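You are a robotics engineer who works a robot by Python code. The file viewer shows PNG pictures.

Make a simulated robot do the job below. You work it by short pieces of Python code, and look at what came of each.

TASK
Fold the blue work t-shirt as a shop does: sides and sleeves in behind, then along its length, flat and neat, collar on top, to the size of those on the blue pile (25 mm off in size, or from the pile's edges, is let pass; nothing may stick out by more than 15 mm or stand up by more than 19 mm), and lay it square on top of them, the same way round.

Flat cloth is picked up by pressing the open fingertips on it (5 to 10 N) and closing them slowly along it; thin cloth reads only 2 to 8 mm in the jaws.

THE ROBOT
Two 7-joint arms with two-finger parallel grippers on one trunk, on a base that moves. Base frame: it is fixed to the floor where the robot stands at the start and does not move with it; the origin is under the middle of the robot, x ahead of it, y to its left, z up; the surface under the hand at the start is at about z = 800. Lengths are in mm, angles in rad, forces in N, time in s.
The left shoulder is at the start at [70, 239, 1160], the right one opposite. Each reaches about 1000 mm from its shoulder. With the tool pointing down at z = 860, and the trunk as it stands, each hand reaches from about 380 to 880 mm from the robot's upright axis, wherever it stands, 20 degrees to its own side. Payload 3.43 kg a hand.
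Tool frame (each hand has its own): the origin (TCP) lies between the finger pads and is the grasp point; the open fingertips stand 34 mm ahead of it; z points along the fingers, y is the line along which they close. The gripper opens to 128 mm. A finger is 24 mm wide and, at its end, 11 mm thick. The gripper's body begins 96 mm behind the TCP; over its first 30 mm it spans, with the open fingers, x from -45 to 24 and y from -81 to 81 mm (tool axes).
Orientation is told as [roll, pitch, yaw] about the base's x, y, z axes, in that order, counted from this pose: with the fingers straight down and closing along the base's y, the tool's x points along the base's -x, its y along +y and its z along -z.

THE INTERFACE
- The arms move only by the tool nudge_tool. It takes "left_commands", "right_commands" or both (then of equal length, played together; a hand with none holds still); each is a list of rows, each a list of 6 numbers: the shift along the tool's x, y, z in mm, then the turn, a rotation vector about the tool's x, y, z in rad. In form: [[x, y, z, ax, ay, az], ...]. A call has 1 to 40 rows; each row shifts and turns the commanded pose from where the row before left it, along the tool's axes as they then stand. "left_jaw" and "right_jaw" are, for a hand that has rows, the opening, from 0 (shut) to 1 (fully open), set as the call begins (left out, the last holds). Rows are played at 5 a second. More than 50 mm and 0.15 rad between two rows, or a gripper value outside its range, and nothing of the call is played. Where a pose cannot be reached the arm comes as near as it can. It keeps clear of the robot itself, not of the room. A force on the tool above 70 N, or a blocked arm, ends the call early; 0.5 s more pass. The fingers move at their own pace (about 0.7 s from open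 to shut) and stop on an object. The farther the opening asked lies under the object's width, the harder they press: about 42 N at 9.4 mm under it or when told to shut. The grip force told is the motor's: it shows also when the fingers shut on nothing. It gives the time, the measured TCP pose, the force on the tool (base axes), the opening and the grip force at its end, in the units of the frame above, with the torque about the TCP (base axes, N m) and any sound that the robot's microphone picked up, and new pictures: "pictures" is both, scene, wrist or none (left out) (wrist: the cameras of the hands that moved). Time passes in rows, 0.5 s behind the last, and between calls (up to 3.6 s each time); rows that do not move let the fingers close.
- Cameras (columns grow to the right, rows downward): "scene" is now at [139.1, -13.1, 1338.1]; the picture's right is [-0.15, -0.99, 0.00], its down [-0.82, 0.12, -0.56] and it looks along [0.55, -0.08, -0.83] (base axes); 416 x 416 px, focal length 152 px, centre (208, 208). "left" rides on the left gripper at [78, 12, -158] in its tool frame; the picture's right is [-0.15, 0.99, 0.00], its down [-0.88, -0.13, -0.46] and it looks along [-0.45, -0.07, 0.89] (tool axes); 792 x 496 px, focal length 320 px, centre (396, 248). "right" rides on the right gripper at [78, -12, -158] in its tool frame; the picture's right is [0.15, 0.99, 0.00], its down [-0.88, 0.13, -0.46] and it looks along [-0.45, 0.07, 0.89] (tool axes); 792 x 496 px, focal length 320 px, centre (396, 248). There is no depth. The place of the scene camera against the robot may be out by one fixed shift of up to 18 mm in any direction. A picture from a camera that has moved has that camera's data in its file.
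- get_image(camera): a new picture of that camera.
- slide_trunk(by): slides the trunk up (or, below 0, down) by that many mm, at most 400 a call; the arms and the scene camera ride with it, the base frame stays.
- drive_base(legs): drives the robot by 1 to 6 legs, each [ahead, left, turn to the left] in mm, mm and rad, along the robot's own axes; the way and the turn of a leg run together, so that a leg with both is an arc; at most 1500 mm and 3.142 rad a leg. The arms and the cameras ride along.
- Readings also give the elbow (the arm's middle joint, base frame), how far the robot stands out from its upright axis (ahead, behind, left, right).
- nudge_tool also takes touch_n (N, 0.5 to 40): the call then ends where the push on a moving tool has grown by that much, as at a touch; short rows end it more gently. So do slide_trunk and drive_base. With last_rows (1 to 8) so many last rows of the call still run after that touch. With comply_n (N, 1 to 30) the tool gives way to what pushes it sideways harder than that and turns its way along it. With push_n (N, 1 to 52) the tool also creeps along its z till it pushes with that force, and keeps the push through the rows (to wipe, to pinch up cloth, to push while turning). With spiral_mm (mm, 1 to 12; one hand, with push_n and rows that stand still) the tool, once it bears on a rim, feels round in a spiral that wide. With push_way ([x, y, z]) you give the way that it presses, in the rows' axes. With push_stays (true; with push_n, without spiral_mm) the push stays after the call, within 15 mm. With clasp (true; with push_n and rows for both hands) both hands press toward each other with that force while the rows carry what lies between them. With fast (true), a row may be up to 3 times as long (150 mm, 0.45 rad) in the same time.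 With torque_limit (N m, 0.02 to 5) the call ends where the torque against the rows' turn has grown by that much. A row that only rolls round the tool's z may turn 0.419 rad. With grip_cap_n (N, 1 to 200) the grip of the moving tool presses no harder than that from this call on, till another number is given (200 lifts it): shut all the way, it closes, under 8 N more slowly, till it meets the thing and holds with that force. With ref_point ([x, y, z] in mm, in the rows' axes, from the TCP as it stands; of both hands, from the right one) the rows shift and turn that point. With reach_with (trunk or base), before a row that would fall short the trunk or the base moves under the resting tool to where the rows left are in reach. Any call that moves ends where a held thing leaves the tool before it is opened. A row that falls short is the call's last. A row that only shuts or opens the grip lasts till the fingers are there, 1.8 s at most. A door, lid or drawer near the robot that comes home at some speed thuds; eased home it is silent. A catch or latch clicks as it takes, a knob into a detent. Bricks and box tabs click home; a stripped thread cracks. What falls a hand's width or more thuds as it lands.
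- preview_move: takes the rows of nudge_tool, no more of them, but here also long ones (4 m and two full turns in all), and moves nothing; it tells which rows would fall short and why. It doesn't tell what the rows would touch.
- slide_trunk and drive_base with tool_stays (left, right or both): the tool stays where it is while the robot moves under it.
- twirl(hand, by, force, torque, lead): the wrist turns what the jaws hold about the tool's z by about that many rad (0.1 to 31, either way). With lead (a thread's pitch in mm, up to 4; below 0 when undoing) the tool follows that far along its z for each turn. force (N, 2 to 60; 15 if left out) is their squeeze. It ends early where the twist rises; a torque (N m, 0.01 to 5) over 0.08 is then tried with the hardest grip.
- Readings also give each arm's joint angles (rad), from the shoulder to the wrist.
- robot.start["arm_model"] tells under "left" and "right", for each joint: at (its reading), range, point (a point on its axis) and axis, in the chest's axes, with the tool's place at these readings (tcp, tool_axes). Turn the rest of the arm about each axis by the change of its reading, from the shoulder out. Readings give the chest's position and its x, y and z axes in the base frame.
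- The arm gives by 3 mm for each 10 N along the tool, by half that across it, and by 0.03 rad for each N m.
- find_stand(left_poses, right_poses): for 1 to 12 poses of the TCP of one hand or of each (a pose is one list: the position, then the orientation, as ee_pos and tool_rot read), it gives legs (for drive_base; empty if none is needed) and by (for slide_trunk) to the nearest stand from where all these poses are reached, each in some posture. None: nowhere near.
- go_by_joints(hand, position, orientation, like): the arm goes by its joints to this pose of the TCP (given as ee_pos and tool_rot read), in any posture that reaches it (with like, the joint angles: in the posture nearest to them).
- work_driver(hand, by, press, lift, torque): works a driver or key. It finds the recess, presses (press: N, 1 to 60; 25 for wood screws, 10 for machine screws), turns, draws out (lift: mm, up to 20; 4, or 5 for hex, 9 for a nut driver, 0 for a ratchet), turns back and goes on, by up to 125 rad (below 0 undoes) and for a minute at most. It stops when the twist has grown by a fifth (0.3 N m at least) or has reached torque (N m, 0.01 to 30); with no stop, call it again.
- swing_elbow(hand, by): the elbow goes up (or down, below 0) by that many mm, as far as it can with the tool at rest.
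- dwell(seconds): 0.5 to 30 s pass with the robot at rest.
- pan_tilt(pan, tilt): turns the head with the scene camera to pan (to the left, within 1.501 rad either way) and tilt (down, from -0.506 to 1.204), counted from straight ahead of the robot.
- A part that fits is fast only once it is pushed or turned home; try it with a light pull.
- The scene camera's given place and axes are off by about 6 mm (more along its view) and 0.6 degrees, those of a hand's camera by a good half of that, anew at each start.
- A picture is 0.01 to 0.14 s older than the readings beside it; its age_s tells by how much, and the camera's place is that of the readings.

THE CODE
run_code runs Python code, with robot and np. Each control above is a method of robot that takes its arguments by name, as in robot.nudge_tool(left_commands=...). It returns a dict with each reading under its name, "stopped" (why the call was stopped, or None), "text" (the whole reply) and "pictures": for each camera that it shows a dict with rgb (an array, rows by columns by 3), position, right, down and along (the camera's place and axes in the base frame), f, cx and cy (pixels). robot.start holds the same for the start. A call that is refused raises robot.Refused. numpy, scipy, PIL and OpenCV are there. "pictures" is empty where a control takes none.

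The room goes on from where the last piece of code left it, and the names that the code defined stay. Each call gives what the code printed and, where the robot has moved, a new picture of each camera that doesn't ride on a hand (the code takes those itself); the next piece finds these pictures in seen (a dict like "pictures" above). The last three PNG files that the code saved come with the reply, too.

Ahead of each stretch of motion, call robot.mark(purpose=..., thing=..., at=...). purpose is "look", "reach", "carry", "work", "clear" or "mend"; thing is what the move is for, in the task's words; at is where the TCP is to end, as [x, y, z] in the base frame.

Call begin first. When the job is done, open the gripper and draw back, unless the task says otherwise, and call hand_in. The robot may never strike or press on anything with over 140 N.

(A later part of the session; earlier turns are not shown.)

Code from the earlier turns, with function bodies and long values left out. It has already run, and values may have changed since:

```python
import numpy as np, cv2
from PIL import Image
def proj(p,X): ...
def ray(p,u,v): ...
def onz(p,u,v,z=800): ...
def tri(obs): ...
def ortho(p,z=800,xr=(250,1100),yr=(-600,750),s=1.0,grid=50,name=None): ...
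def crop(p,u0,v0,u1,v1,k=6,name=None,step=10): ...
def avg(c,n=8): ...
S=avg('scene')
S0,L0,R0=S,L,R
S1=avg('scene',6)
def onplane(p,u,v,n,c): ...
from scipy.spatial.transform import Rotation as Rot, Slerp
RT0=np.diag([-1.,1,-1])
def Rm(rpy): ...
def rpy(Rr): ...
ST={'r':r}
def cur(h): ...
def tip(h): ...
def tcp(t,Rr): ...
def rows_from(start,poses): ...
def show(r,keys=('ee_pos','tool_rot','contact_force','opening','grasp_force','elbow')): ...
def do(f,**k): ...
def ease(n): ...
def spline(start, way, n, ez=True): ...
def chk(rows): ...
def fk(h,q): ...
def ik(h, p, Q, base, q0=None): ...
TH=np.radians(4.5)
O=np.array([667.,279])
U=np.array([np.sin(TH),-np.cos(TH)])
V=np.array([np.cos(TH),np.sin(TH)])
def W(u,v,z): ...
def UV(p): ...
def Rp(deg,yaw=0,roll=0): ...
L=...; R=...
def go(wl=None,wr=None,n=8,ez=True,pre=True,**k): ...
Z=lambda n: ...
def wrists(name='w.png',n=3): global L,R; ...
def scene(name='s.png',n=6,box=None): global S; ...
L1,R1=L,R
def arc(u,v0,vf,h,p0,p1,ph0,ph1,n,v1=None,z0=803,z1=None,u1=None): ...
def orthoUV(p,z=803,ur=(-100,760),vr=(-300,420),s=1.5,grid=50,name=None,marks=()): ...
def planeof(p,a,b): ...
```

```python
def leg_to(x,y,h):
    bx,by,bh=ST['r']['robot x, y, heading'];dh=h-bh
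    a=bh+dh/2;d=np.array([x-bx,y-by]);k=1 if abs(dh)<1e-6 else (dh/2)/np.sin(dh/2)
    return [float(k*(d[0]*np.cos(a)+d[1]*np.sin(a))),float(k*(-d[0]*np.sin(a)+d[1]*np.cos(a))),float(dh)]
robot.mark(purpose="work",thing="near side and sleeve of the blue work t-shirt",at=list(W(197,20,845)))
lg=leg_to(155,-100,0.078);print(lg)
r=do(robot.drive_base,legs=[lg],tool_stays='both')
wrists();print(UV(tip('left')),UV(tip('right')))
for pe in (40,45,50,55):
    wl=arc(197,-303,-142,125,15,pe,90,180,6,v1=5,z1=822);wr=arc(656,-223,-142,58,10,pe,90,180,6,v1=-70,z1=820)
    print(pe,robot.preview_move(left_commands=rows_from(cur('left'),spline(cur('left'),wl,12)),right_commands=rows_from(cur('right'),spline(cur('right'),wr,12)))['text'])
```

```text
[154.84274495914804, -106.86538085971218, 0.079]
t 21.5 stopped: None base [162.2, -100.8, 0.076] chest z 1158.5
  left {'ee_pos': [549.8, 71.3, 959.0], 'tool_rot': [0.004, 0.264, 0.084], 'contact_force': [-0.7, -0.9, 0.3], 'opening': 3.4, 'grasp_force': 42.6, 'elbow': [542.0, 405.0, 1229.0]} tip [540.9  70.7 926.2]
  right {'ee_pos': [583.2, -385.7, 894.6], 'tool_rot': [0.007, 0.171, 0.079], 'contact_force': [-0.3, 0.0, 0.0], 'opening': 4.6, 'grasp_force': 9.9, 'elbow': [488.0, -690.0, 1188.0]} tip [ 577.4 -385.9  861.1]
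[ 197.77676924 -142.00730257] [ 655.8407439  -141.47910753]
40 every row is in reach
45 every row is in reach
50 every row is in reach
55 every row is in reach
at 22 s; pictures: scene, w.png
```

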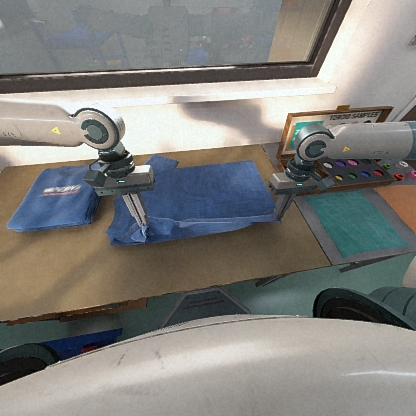

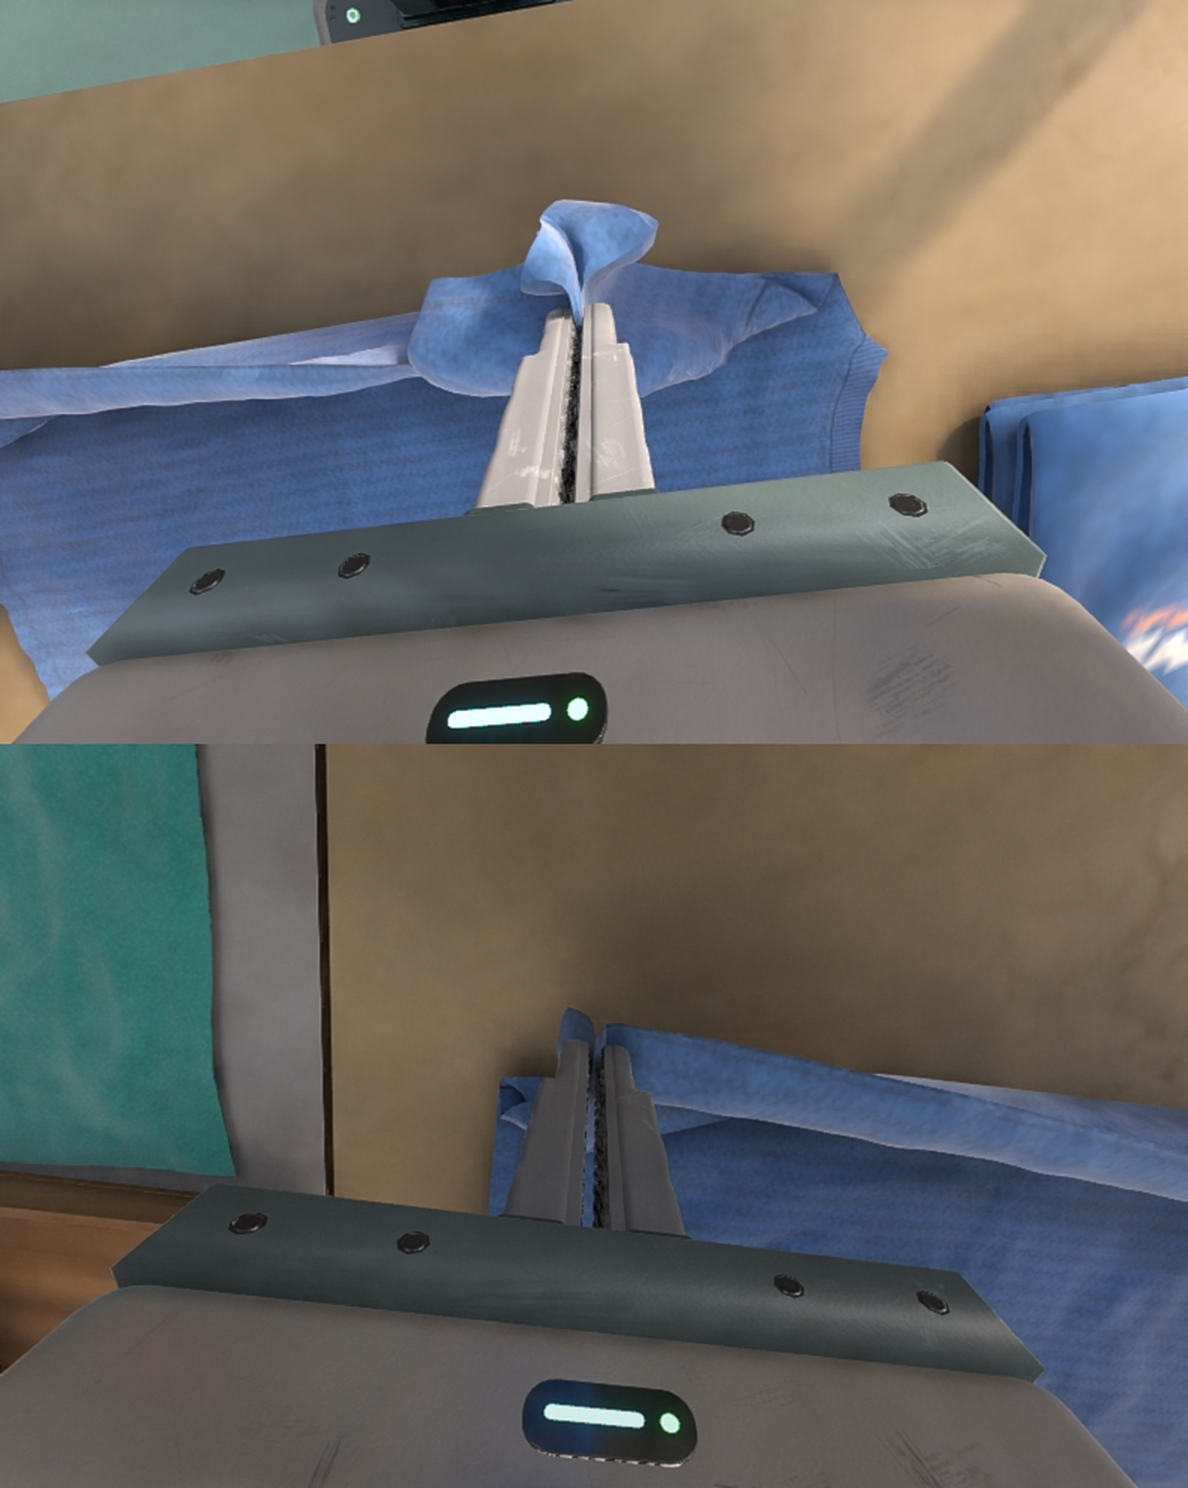

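```python
wl=arc(197,-303,-142,123,15,55,90,180,6,v1=-18,z1=826);wr=arc(656,-223,-142,58,10,55,90,180,6,v1=-80,z1=826,u1=660)
r=go(wl,wr,n=12)
wrists();scene(box=(80,130,320,280))
Image.fromarray(np.vstack([orthoUV(L,z=806,vr=(-250,50),s=1.7),orthoUV(R,z=806,vr=(-250,50),s=1.7),orthoUV(S,z=806,vr=(-250,100),s=1.7)])).save('a.png')
```

```text
{'left_commands': (np.float64(21.9), np.float64(0.075)), 'right_commands': (np.float64(11.9), np.float64(0.085))}
t 24.8 stopped: None base [162.0, -100.7, 0.076] chest z 1157.6
  left {'ee_pos': [691.8, 83.5, 845.6], 'tool_rot': [-0.004, 0.958, 0.075], 'contact_force': [-2.5, -2.9, 3.1], 'opening': 3.4, 'grasp_force': 42.3, 'elbow': [614.0, 274.0, 1101.0]} tip [664.1  81.3 826. ]
  right {'ee_pos': [666.5, -382.7, 845.9], 'tool_rot': [-0.003, 0.958, 0.079], 'contact_force': [0.8, -1.7, 1.3], 'opening': 4.6, 'grasp_force': 10.4, 'elbow': [613.0, -557.0, 1126.0]} tip [ 638.8 -385.   826.3]
  ["left joints allow a turn about the tool's z of: [0.524, -5.585]", "right joints allow a turn about the tool's z of: [5.76, -0.524]"]
at 26 s; pictures: scene, w.png, s.png, a.png
```

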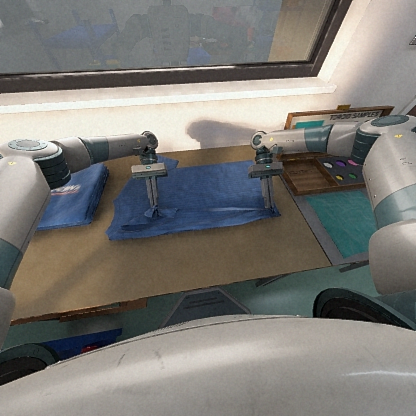

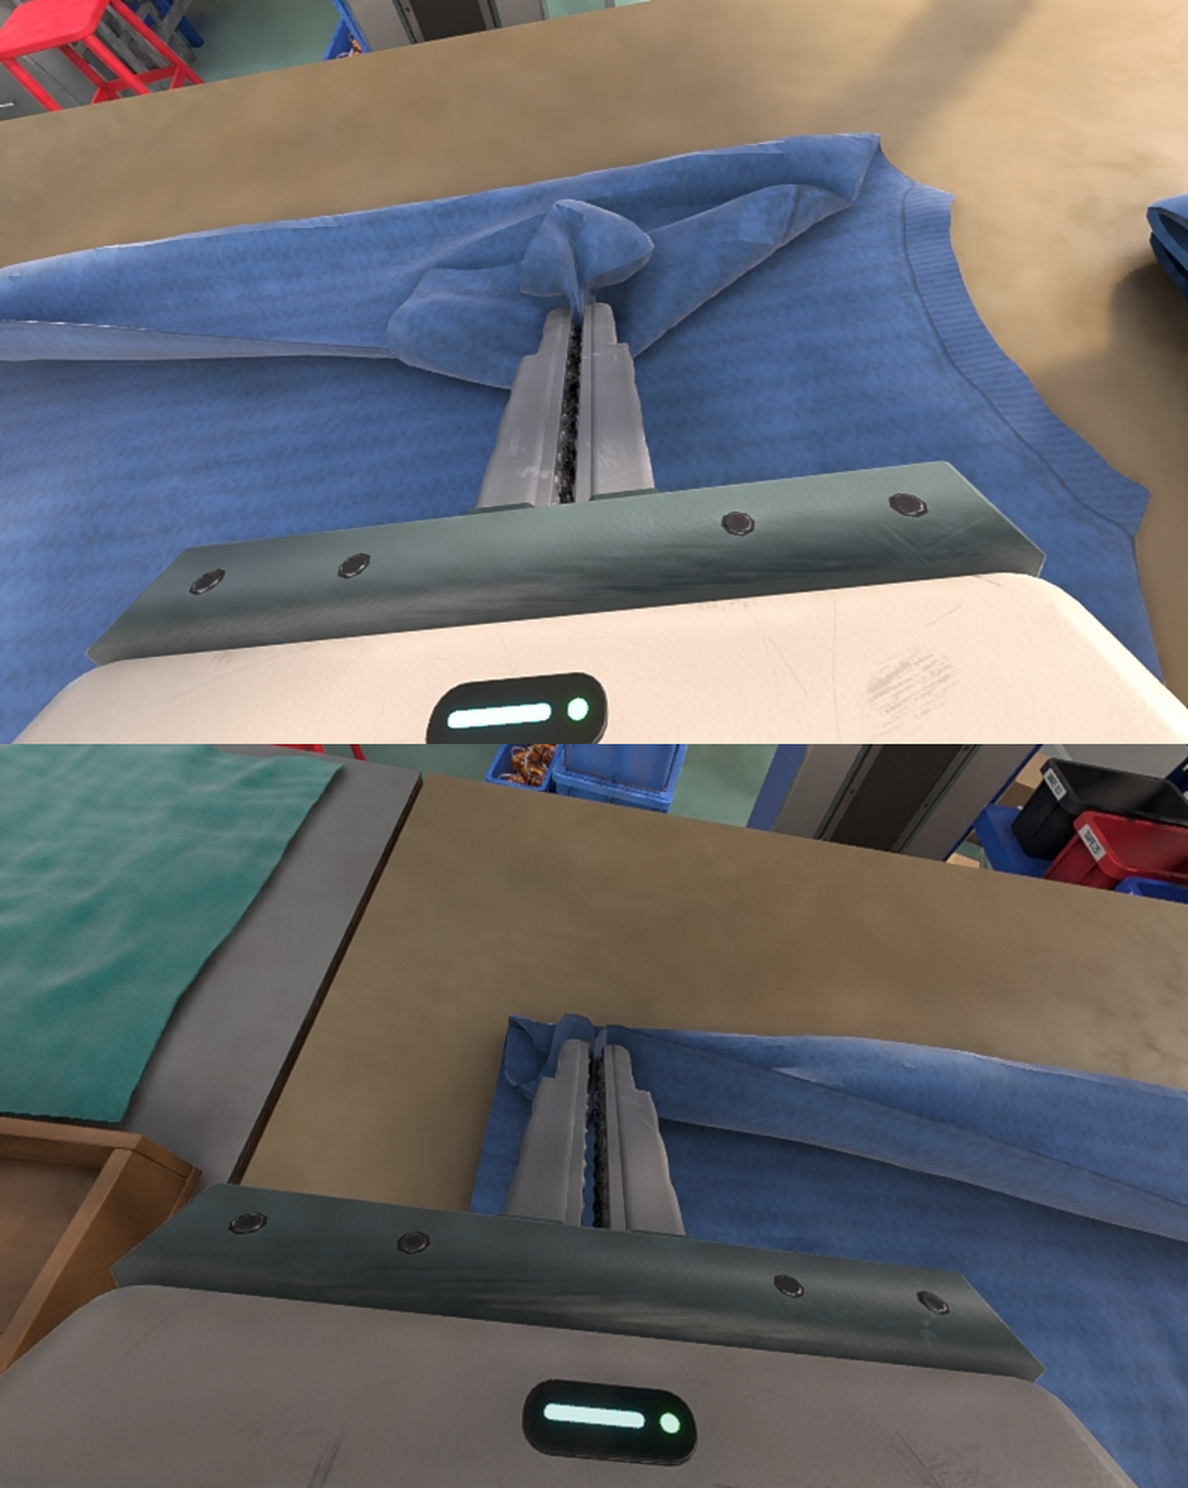

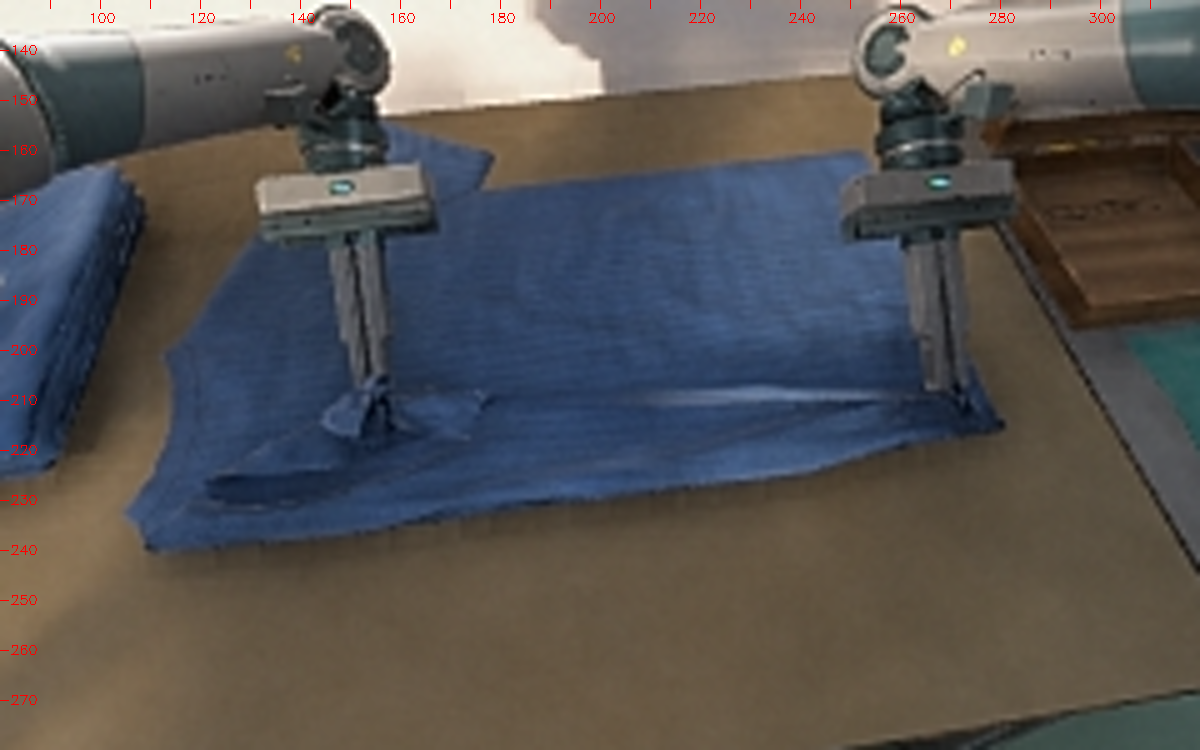

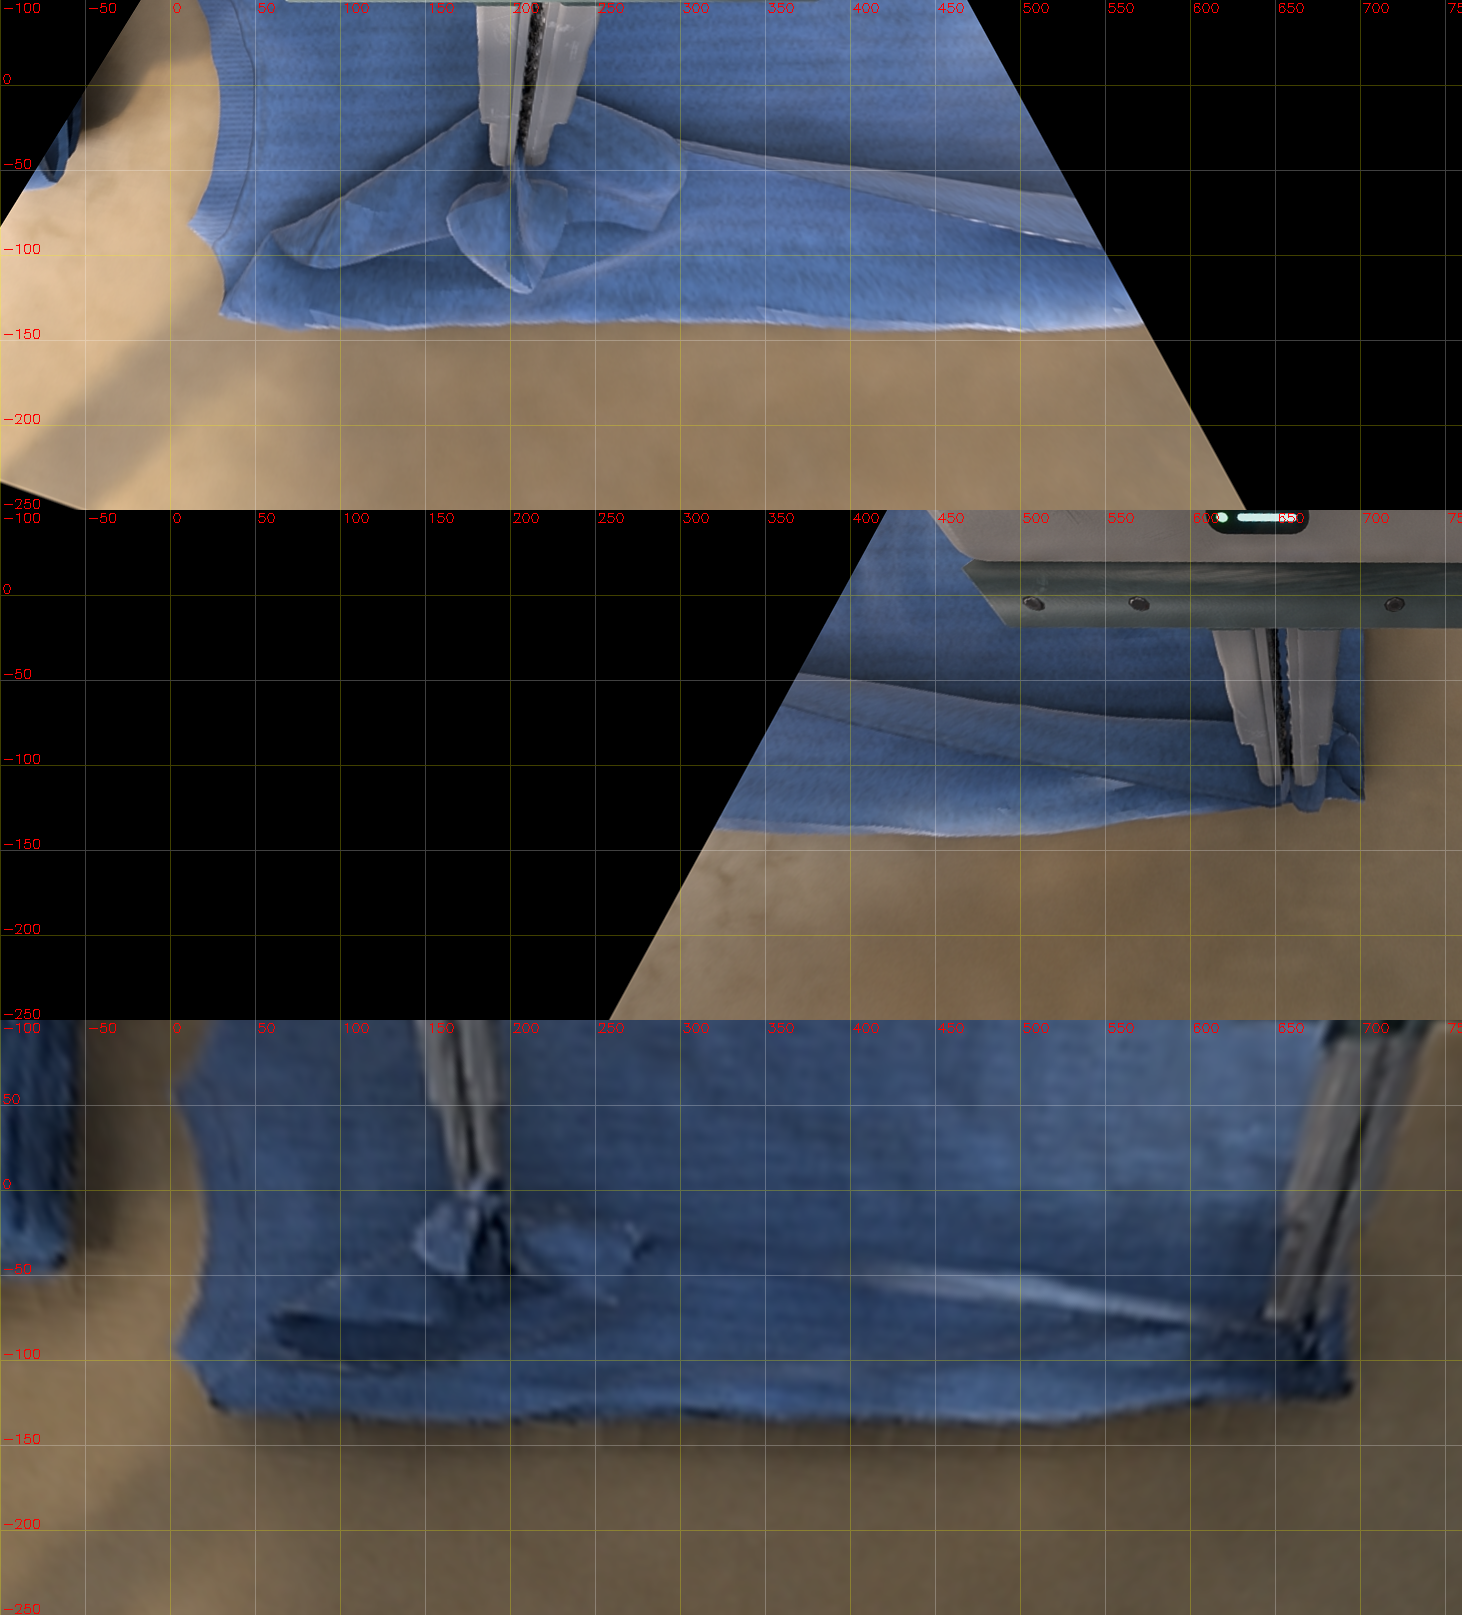

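```python
r=go([(W(197,-18,820),Rp(55))],[(W(660,-60,819),Rp(55))],n=3)
robot.mark(purpose="clear",thing="near side and sleeve of the blue work t-shirt",at=list(W(197,90,920)))
def release(wl,wr,n,hold=3,**k):
    kw={}
    if wl: kw['left_commands']=Z(hold)+rows_from(cur('left'),spline(cur('left'),wl,n))
    if wr: kw['right_commands']=Z(hold)+rows_from(cur('right'),spline(cur('right'),wr,n))
    print({h:chk(v) for h,v in kw.items()})
    t=robot.preview_move(**kw)['text']
    if 'every row' not in t: print('NOT RUN:',t); return None
    return do(robot.nudge_tool,**kw,**k)
r=release([(W(197,25,836),Rp(50)),(W(195,110,905),Rp(15))],[(W(660,-20,836),Rp(50)),(W(658,60,905),Rp(15))],10,left_jaw=0.36,right_jaw=0.36)
wrists();scene(box=(80,130,320,280))
Image.fromarray(np.vstack([orthoUV(L,z=806,vr=(-200,150),s=1.7),orthoUV(R,z=806,vr=(-200,100),s=1.7),orthoUV(S,z=806,vr=(-200,100),s=1.7)])).save('a.png')
```

```text
{'left_commands': (np.float64(2.6), np.float64(0.001)), 'right_commands': (np.float64(9.1), np.float64(0.002))}
t 27.0 stopped: None base [162.0, -100.7, 0.076] chest z 1157.7
  left {'ee_pos': [692.8, 83.3, 840.0], 'tool_rot': [0.007, 0.962, 0.086], 'contact_force': [-2.9, -3.2, 5.8], 'opening': 3.4, 'grasp_force': 42.0, 'elbow': [615.0, 271.0, 1097.0]} tip [665.   81.1 820.6]
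  right {'ee_pos': [686.5, -381.4, 838.1], 'tool_rot': [-0.002, 0.96, 0.079], 'contact_force': [0.9, -2.5, 1.8], 'opening': 4.6, 'grasp_force': 9.4, 'elbow': [622.0, -541.0, 1118.0]} tip [ 658.7 -383.7  818.6]
  ["left joints allow a turn about the tool's z of: [0.524, -5.585]", "right joints allow a turn about the tool's z of: [5.76, -0.524]"]
{'left_commands': (np.float64(20.0), np.float64(0.098)), 'right_commands': (np.float64(19.7), np.float64(0.097))}
t 30.6 stopped: None base [162.0, -100.7, 0.076] chest z 1158.6
  left {'ee_pos': [801.0, 94.2, 937.2], 'tool_rot': [-0.005, 0.263, 0.075], 'contact_force': [-0.4, -0.7, 0.6], 'opening': 46.0, 'grasp_force': 0.0, 'elbow': [599.0, 313.0, 1220.0]} tip [792.2  93.4 904.4]
  right {'ee_pos': [788.1, -372.3, 936.9], 'tool_rot': [0.004, 0.265, 0.077], 'contact_force': [0.1, -0.6, 0.1], 'opening': 46.0, 'grasp_force': 0.1, 'elbow': [591.0, -587.0, 1217.0]} tip [ 779.2 -372.8  904.1]
  ["left joints allow a turn about the tool's z of: [0.698, -5.585]", "right joints allow a turn about the tool's z of: [5.585, -0.524]"]
at 31 s; pictures: scene, w.png, s.png, a.png
```

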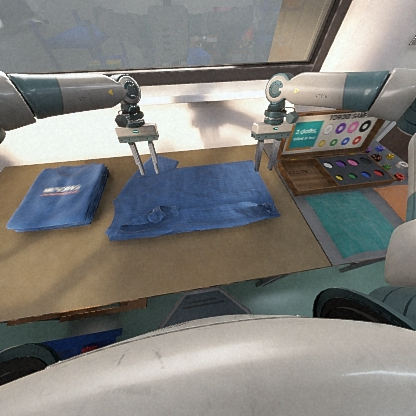

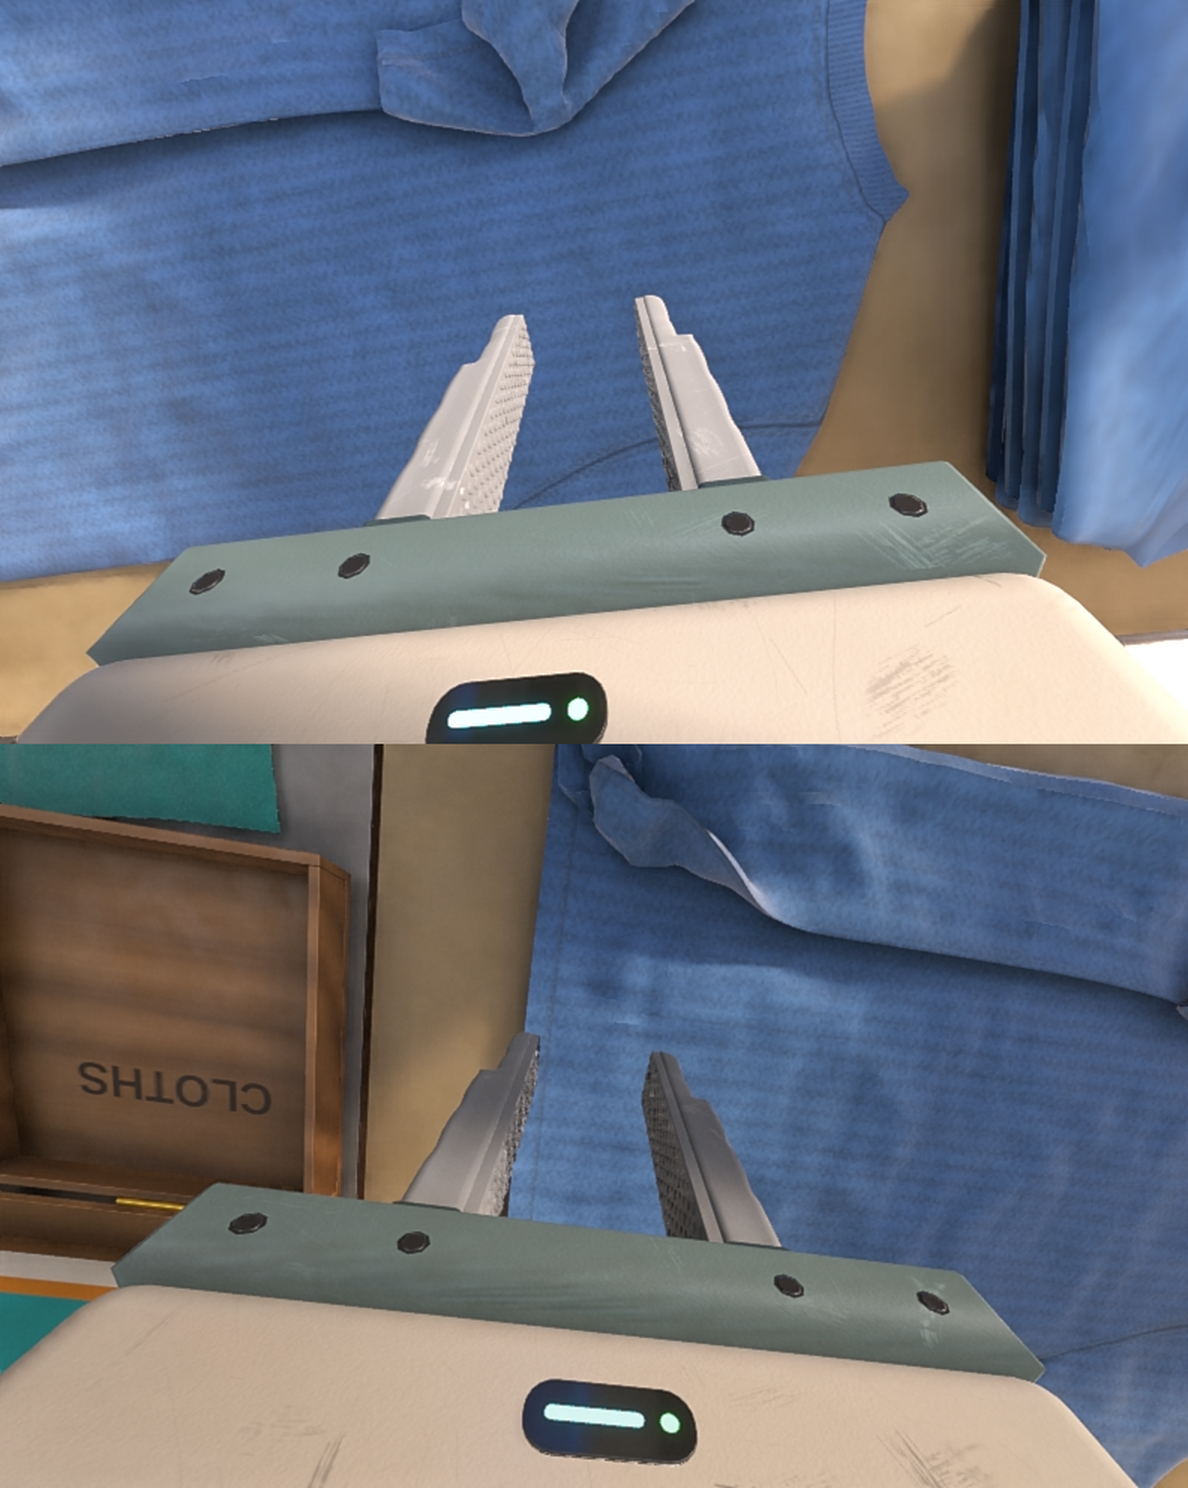

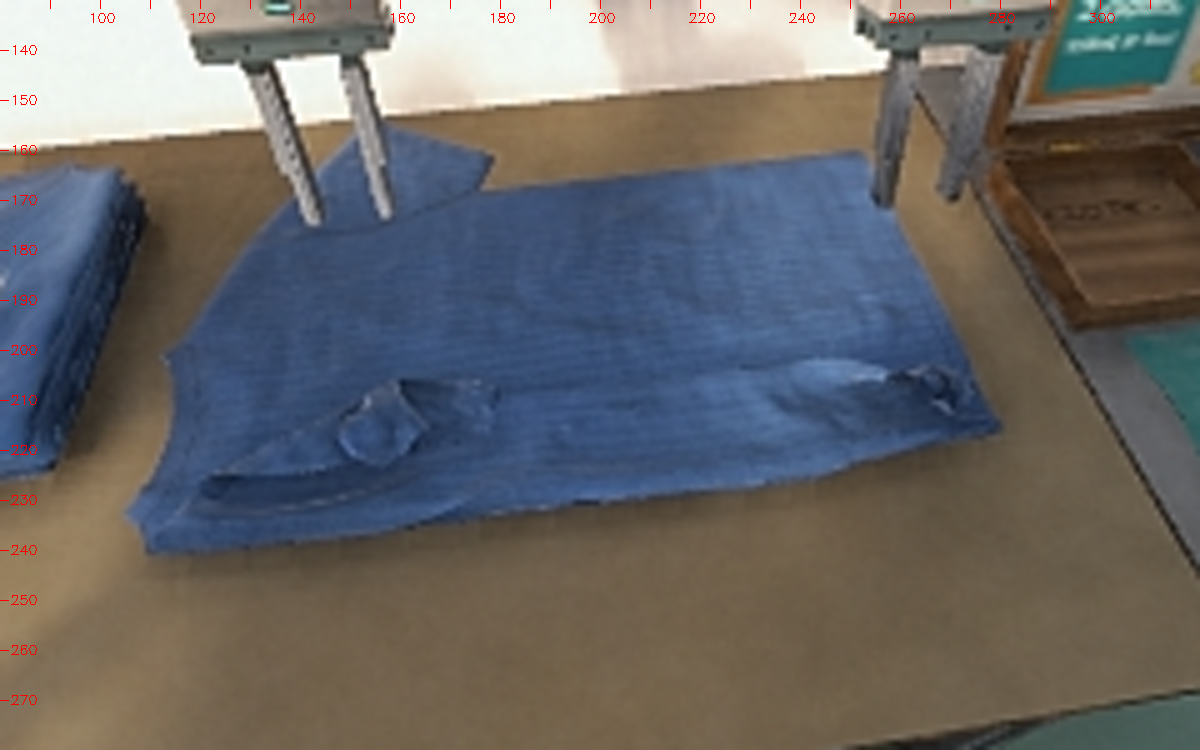

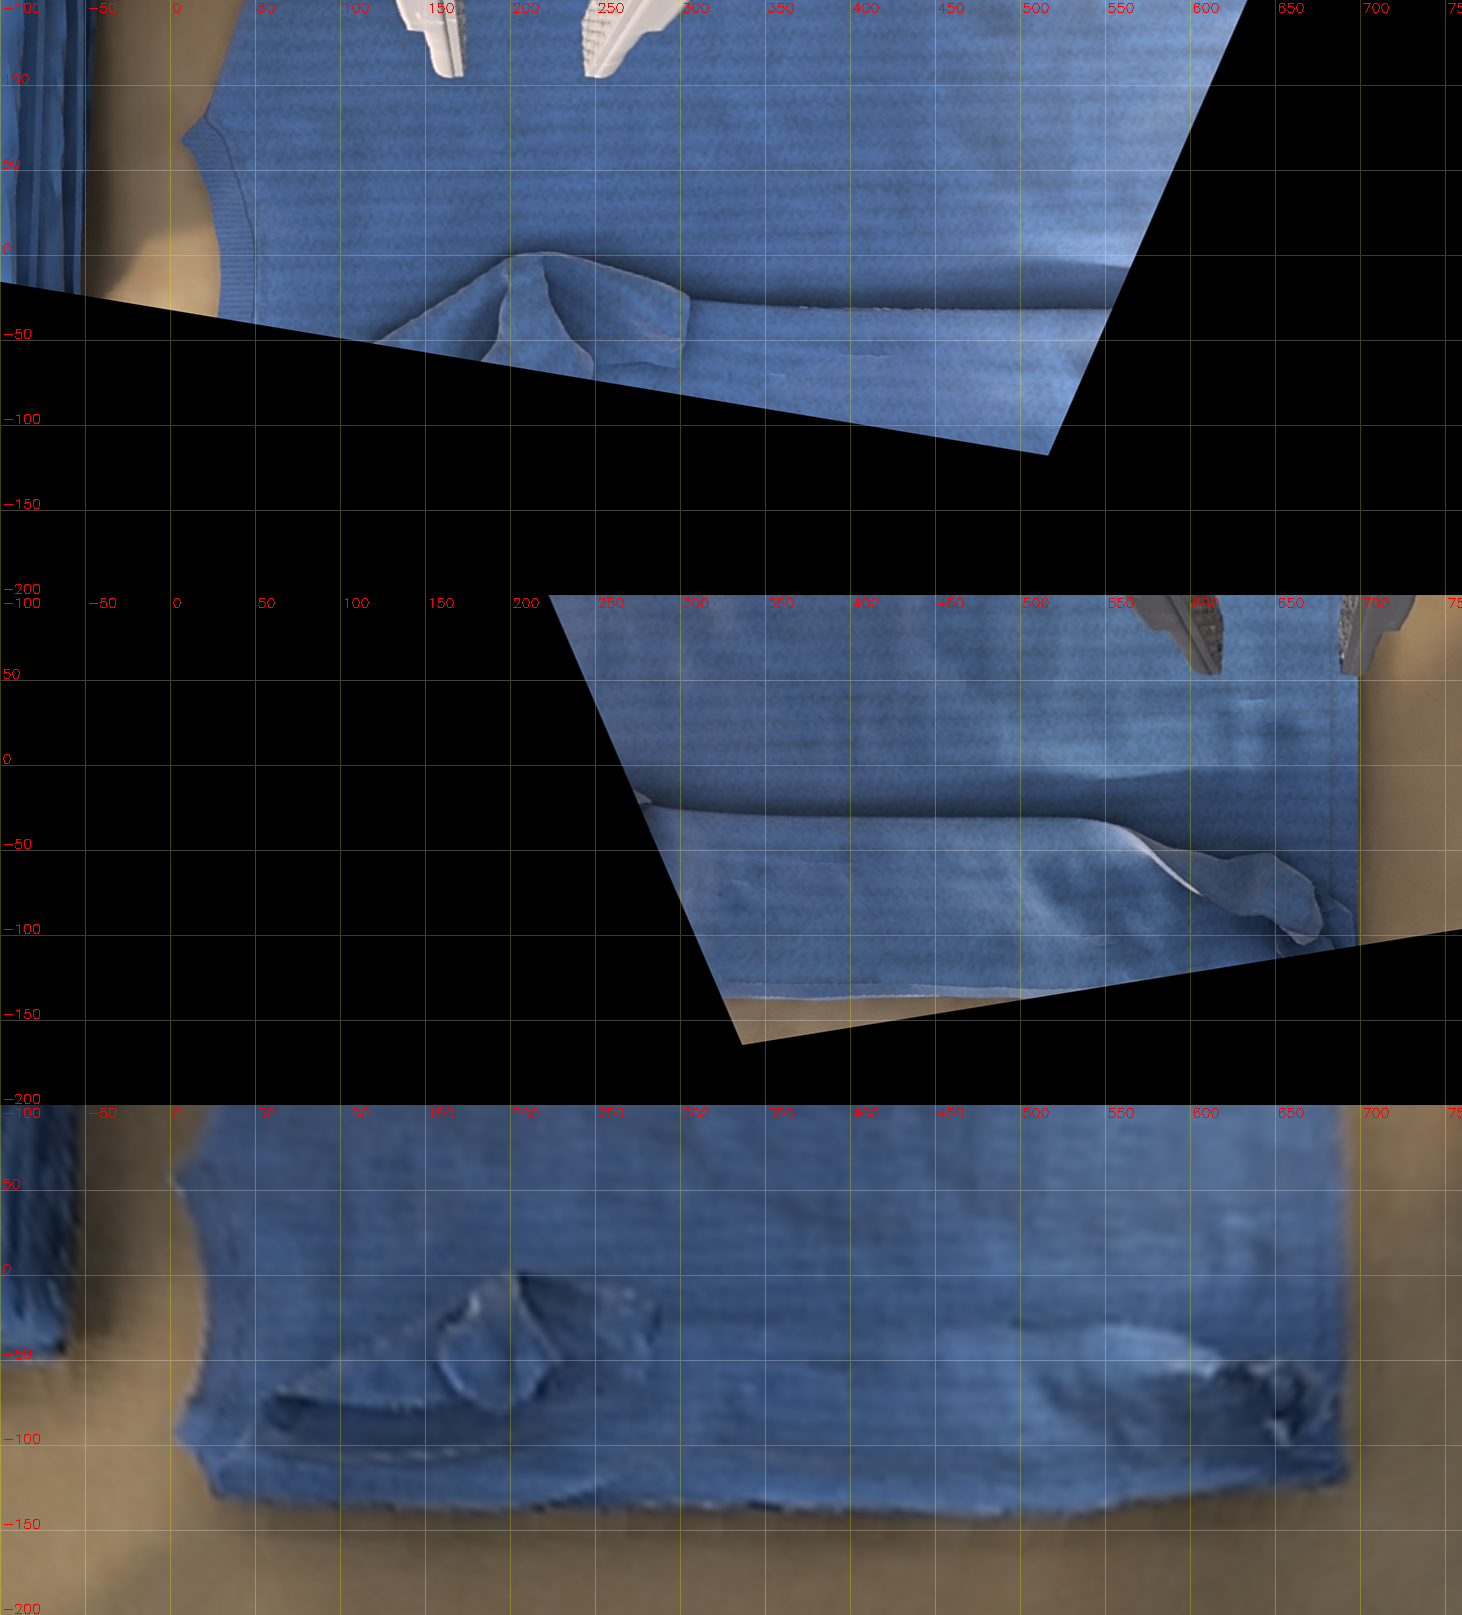

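```python
S=avg('scene',12);L=avg('left',6);R=avg('right',6)
S2,L2,R2=S,L,R
def enh(im,g=1.0):
    x=im.astype(float);lo,hi=np.percentile(x,0.5),np.percentile(x,99.7);return (np.clip((x-lo)/(hi-lo),0,1)**g*255).astype(np.uint8)
def cropE(p,u0,v0,u1,v1,k,step=10):
    q=dict(p);q['rgb']=p['rgb'].copy();q['rgb'][v0:v1,u0:u1]=enh(p['rgb'][v0:v1,u0:u1]);return crop(q,u0,v0,u1,v1,k,step=step)
Image.fromarray(np.vstack([cropE(S,110,190,190,240,16,5),cropE(S,215,190,295,235,16,5)])).save('a.png')
Image.fromarray(cropE(R,350,0,570,140,6)).save('b.png')
Image.fromarray(cropE(L,230,0,480,110,5)).save('c.png')
```

```text
at 31 s; pictures: a.png, b.png, c.png
```

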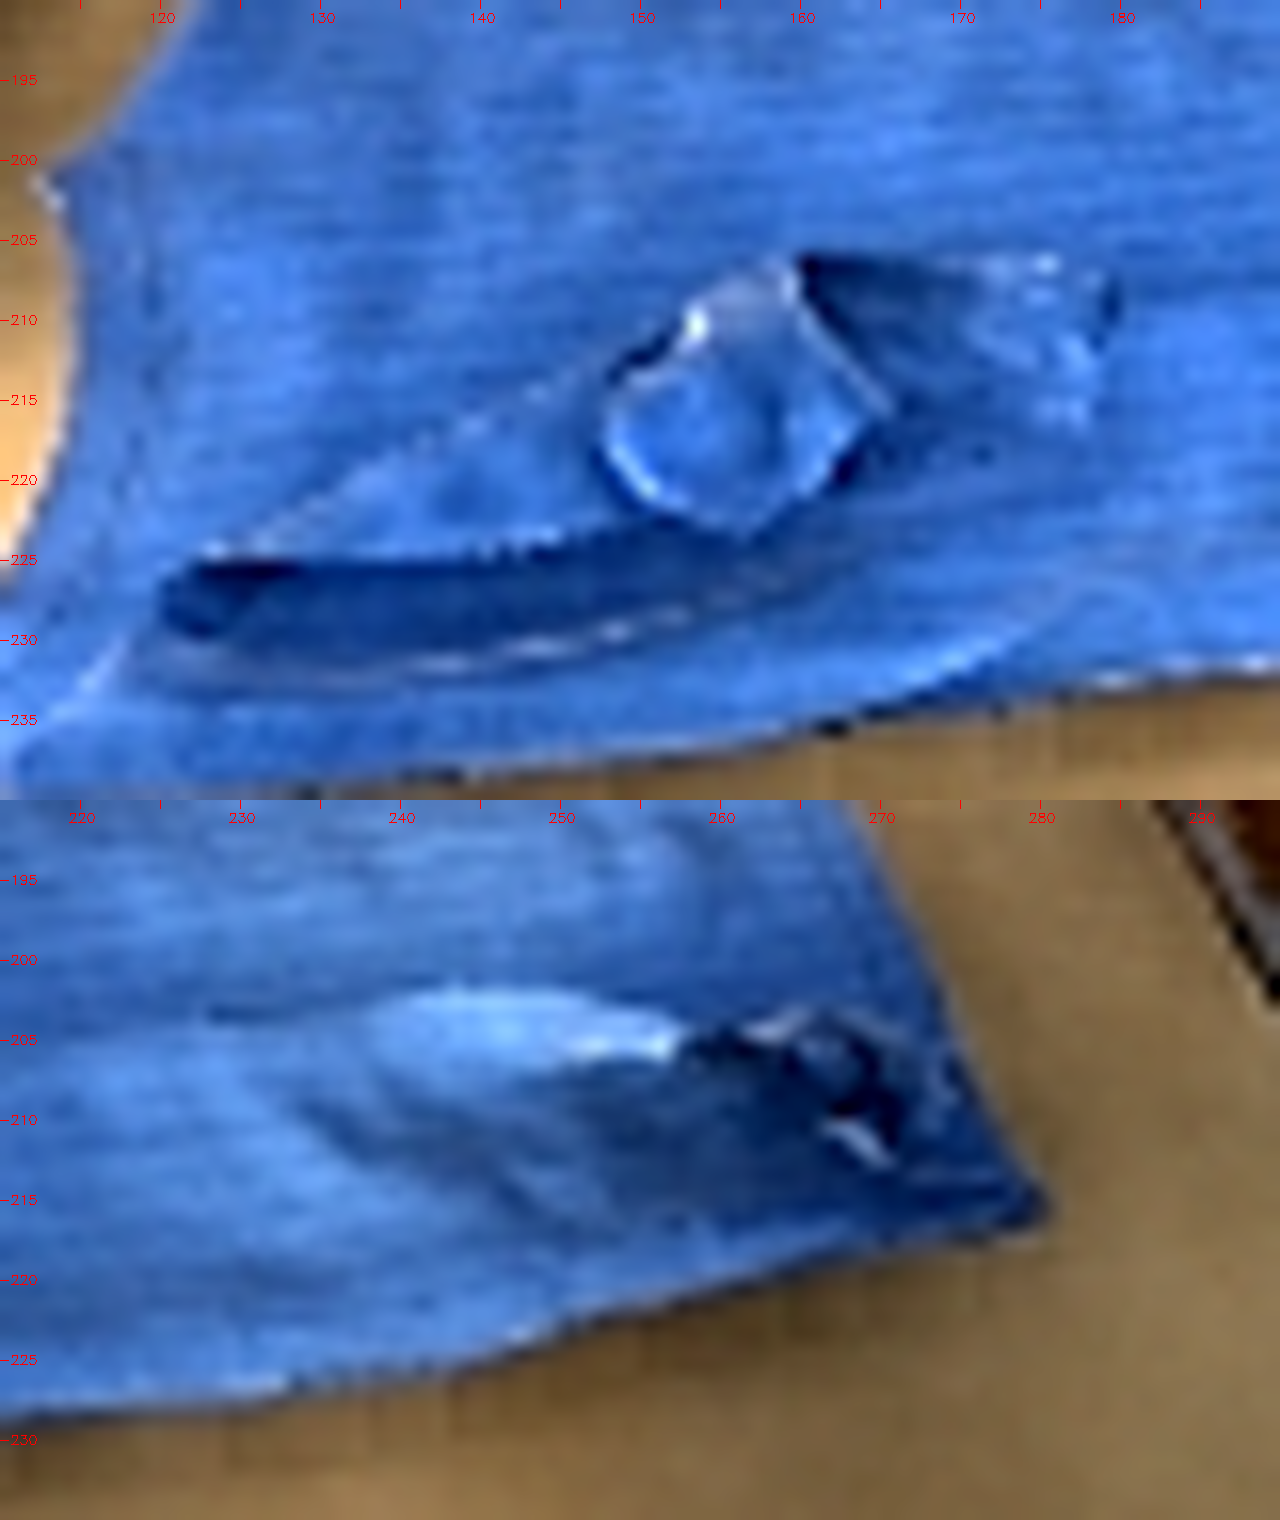

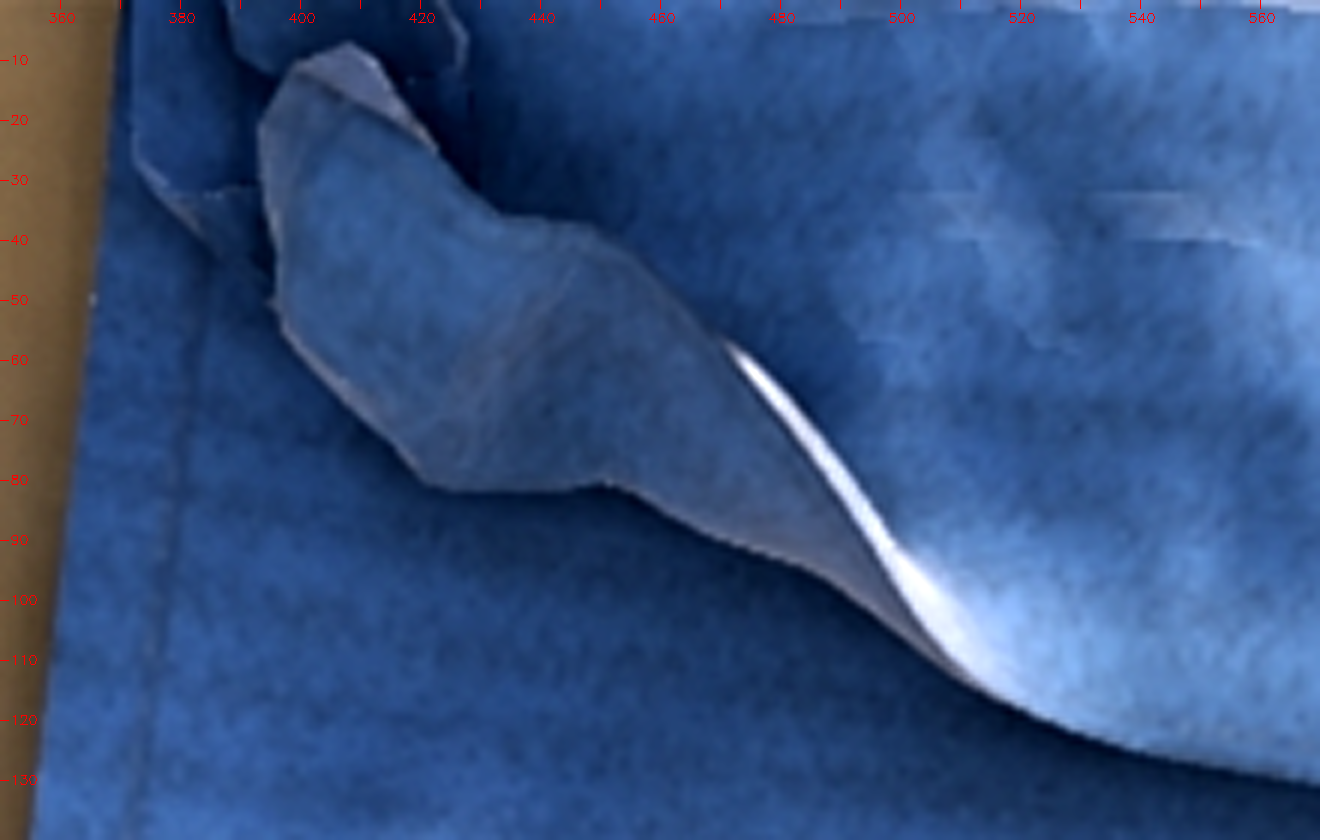

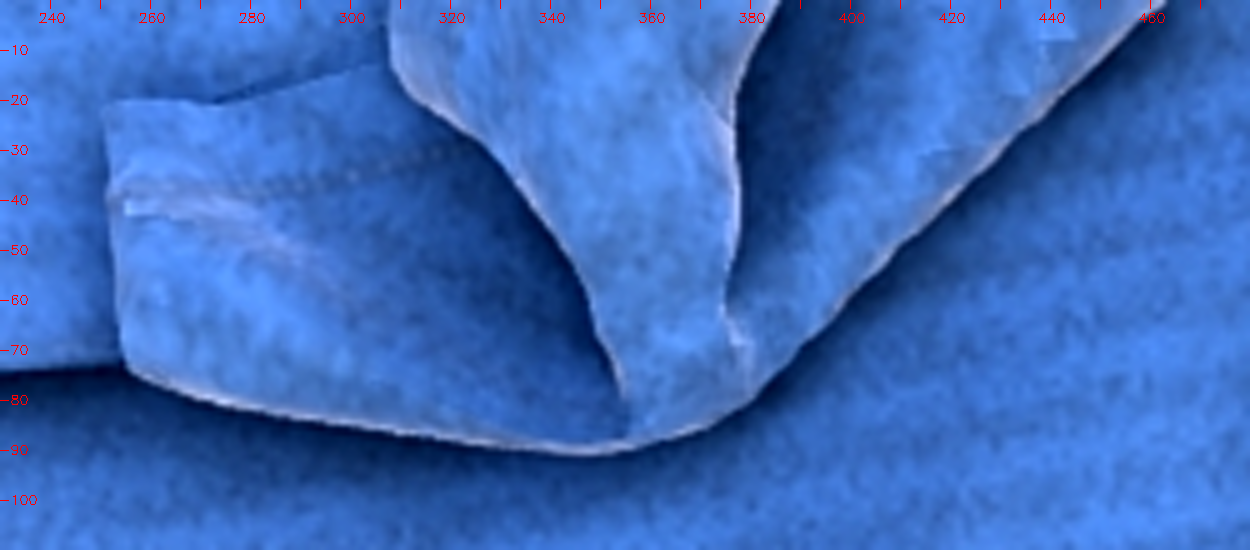

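```python
def UVZ(X): return np.r_[UV(X),X[2]].round(1)
for a,b in [((408,7),(270,212.5)),((448,38),(262,204.5)),((421,80),(266,203)),((470,57),(256,206))]:
    X,e=tri([(R2,*a),(S2,*b)]);print(UVZ(X),e)
for a,b in [((252,20),(177.5,216.5)),((309,15),(165.5,215.5)),((357,82),(159.5,206.5))]:
    X,e=tri([(L2,*a),(S2,*b)]);print(UVZ(X),e)
def Rg(pitch=0,yaw=0,roll=0,axis_yaw=0):
    # yaw about the vertical first, then tilt about a level axis (the shirt's length, turned by axis_yaw)
    A=Rot.from_euler('z',TH+np.radians(axis_yaw))
    return (A*Rot.from_euler('y',np.radians(pitch))*Rot.from_euler('x',np.radians(roll))*Rot.from_euler('z',np.radians(yaw-axis_yaw))).as_matrix()@RT0
base=(162,-100.7,0.076,1158)
for h,ws in(('left',[(W(200,-90,870),Rg(-15)),(W(200,-75,815),Rg(-15)),(W(200,-75,815),Rg(-30)),(W(200,-75,815),Rg(-40)),(W(170,85,820),Rg(45)),(W(170,85,820),Rg(55))]),
            ('right',[(W(650,-95,880),Rg(-20,-110,axis_yaw=-20)),(W(660,-70,825),Rg(-25,-110,axis_yaw=-20)),(W(685,-20,825),Rg(40,-110,axis_yaw=-20))])):
    q=ST['r'][h+'_joint angles']
    for t,Q in ws:
        q,e,el=ik(h,tcp(t,Q),Q,base,q);print(h,round(e),el.round(),q.round(2))
```

```text
[ 661.3 -101.5  807.2] [array([6. , 6.4]), array([1.7, 0.3])]
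[628.1 -74.1 832. ] [array([5.4, 5.9]), array([1.5, 0.4])]
[650.3 -52.1 812.2] [array([-2.4, -2.7]), array([-0.7, -0.2])]
[606.7 -69.1 818.8] [array([4. , 4.4]), array([1.2, 0.4])]
[286.  -64.1 816.7] [array([ 8.8, -6. ]), array([ 1.9, -1.2])]
[238.8 -57.1 821.5] [array([ 7.5, -5.1]), array([ 1.7, -0.8])]
[210.7  -4.1 813.2] [array([ 6.1, -3.8]), array([ 1.4, -0.6])]
left 8 [ 563.  399. 1172.] [ 1.62  0.63 -1.73  2.46 -1.88  1.53 -1.29]
left 0 [ 560.  401. 1131.] [ 1.51  0.64 -1.81  2.43 -2.06  1.49 -1.3 ]
left 33 [ 576.  375. 1105.] [ 1.45  0.56 -1.88  2.46 -2.35  1.63 -1.17]
left 53 [ 586.  346. 1071.] [ 1.38  0.48 -1.96  2.46 -2.6   1.78 -1.08]
left 0 [ 640.  203. 1111.] [ 1.5   0.13 -2.1   0.57 -0.85  1.96 -2.74]
left 32 [ 643.  181. 1118.] [ 1.54  0.05 -2.52  0.55 -0.45  1.96 -2.85]
right 36 [ 503. -683. 1155.] [ 1.56  1.1  -1.64  2.46 -1.91  1.58  0.15]
right 24 [ 500. -683. 1117.] [ 1.4   1.1  -1.71  2.46 -2.23  1.53  0.19]
right 0 [ 571. -609. 1071.] [ 1.26  0.84 -1.39  1.36 -1.22  1.92 -0.65]
at 31 s; pictures: none, as the robot has not moved
```

```python
robot.mark(purpose="mend",thing="folded-back sleeve tip and hem corner of the blue work t-shirt",at=list(W(200,-75,850)))
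r=go([(W(198,10,900),Rg(3)),(W(200,-75,868),Rg(-10))],[(W(657,-10,900),Rg(3,-55,axis_yaw=-10)),(W(655,-68,872),Rg(-5,-108,axis_yaw=-18))],n=18,left_jaw=0.45,right_jaw=0.36)
wrists(n=6);L3,R3=L,R
Image.fromarray(np.vstack([cropE(L,230,130,560,330,4),cropE(R,230,130,560,330,4)])).save('a.png')
Image.fromarray(np.hstack([orthoUV(L,z=815,ur=(30,330),vr=(-170,60),s=3,grid=25),orthoUV(R,z=815,ur=(540,740),vr=(-170,60),s=3,grid=25)])).save('b.png')
```

```text
{'left_commands': (np.float64(14.5), np.float64(0.034)), 'right_commands': (np.float64(10.4), np.float64(0.138))}
t 34.8 stopped: None base [162.0, -100.7, 0.076] chest z 1158.7
  left {'ee_pos': [601.7, 72.8, 901.4], 'tool_rot': [0.002, -0.178, 0.079], 'contact_force': [0.3, 0.4, -0.3], 'opening': 58.0, 'grasp_force': 0.0, 'elbow': [551.0, 390.0, 1243.0]} tip [607.7  73.3 867.9]
  right {'ee_pos': [646.9, -378.8, 906.2], 'tool_rot': [0.091, 0.0, -1.808], 'contact_force': [-0.3, 0.5, -0.2], 'opening': 46.0, 'grasp_force': 0.0, 'elbow': [498.0, -679.0, 1217.0]} tip [ 649.9 -379.5  872.3]
  ["left joints allow a turn about the tool's z of: [1.745, -4.363]", "right joints allow a turn about the tool's z of: [2.967, -2.967]"]
at 35 s; pictures: scene, w.png, a.png, b.png
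```

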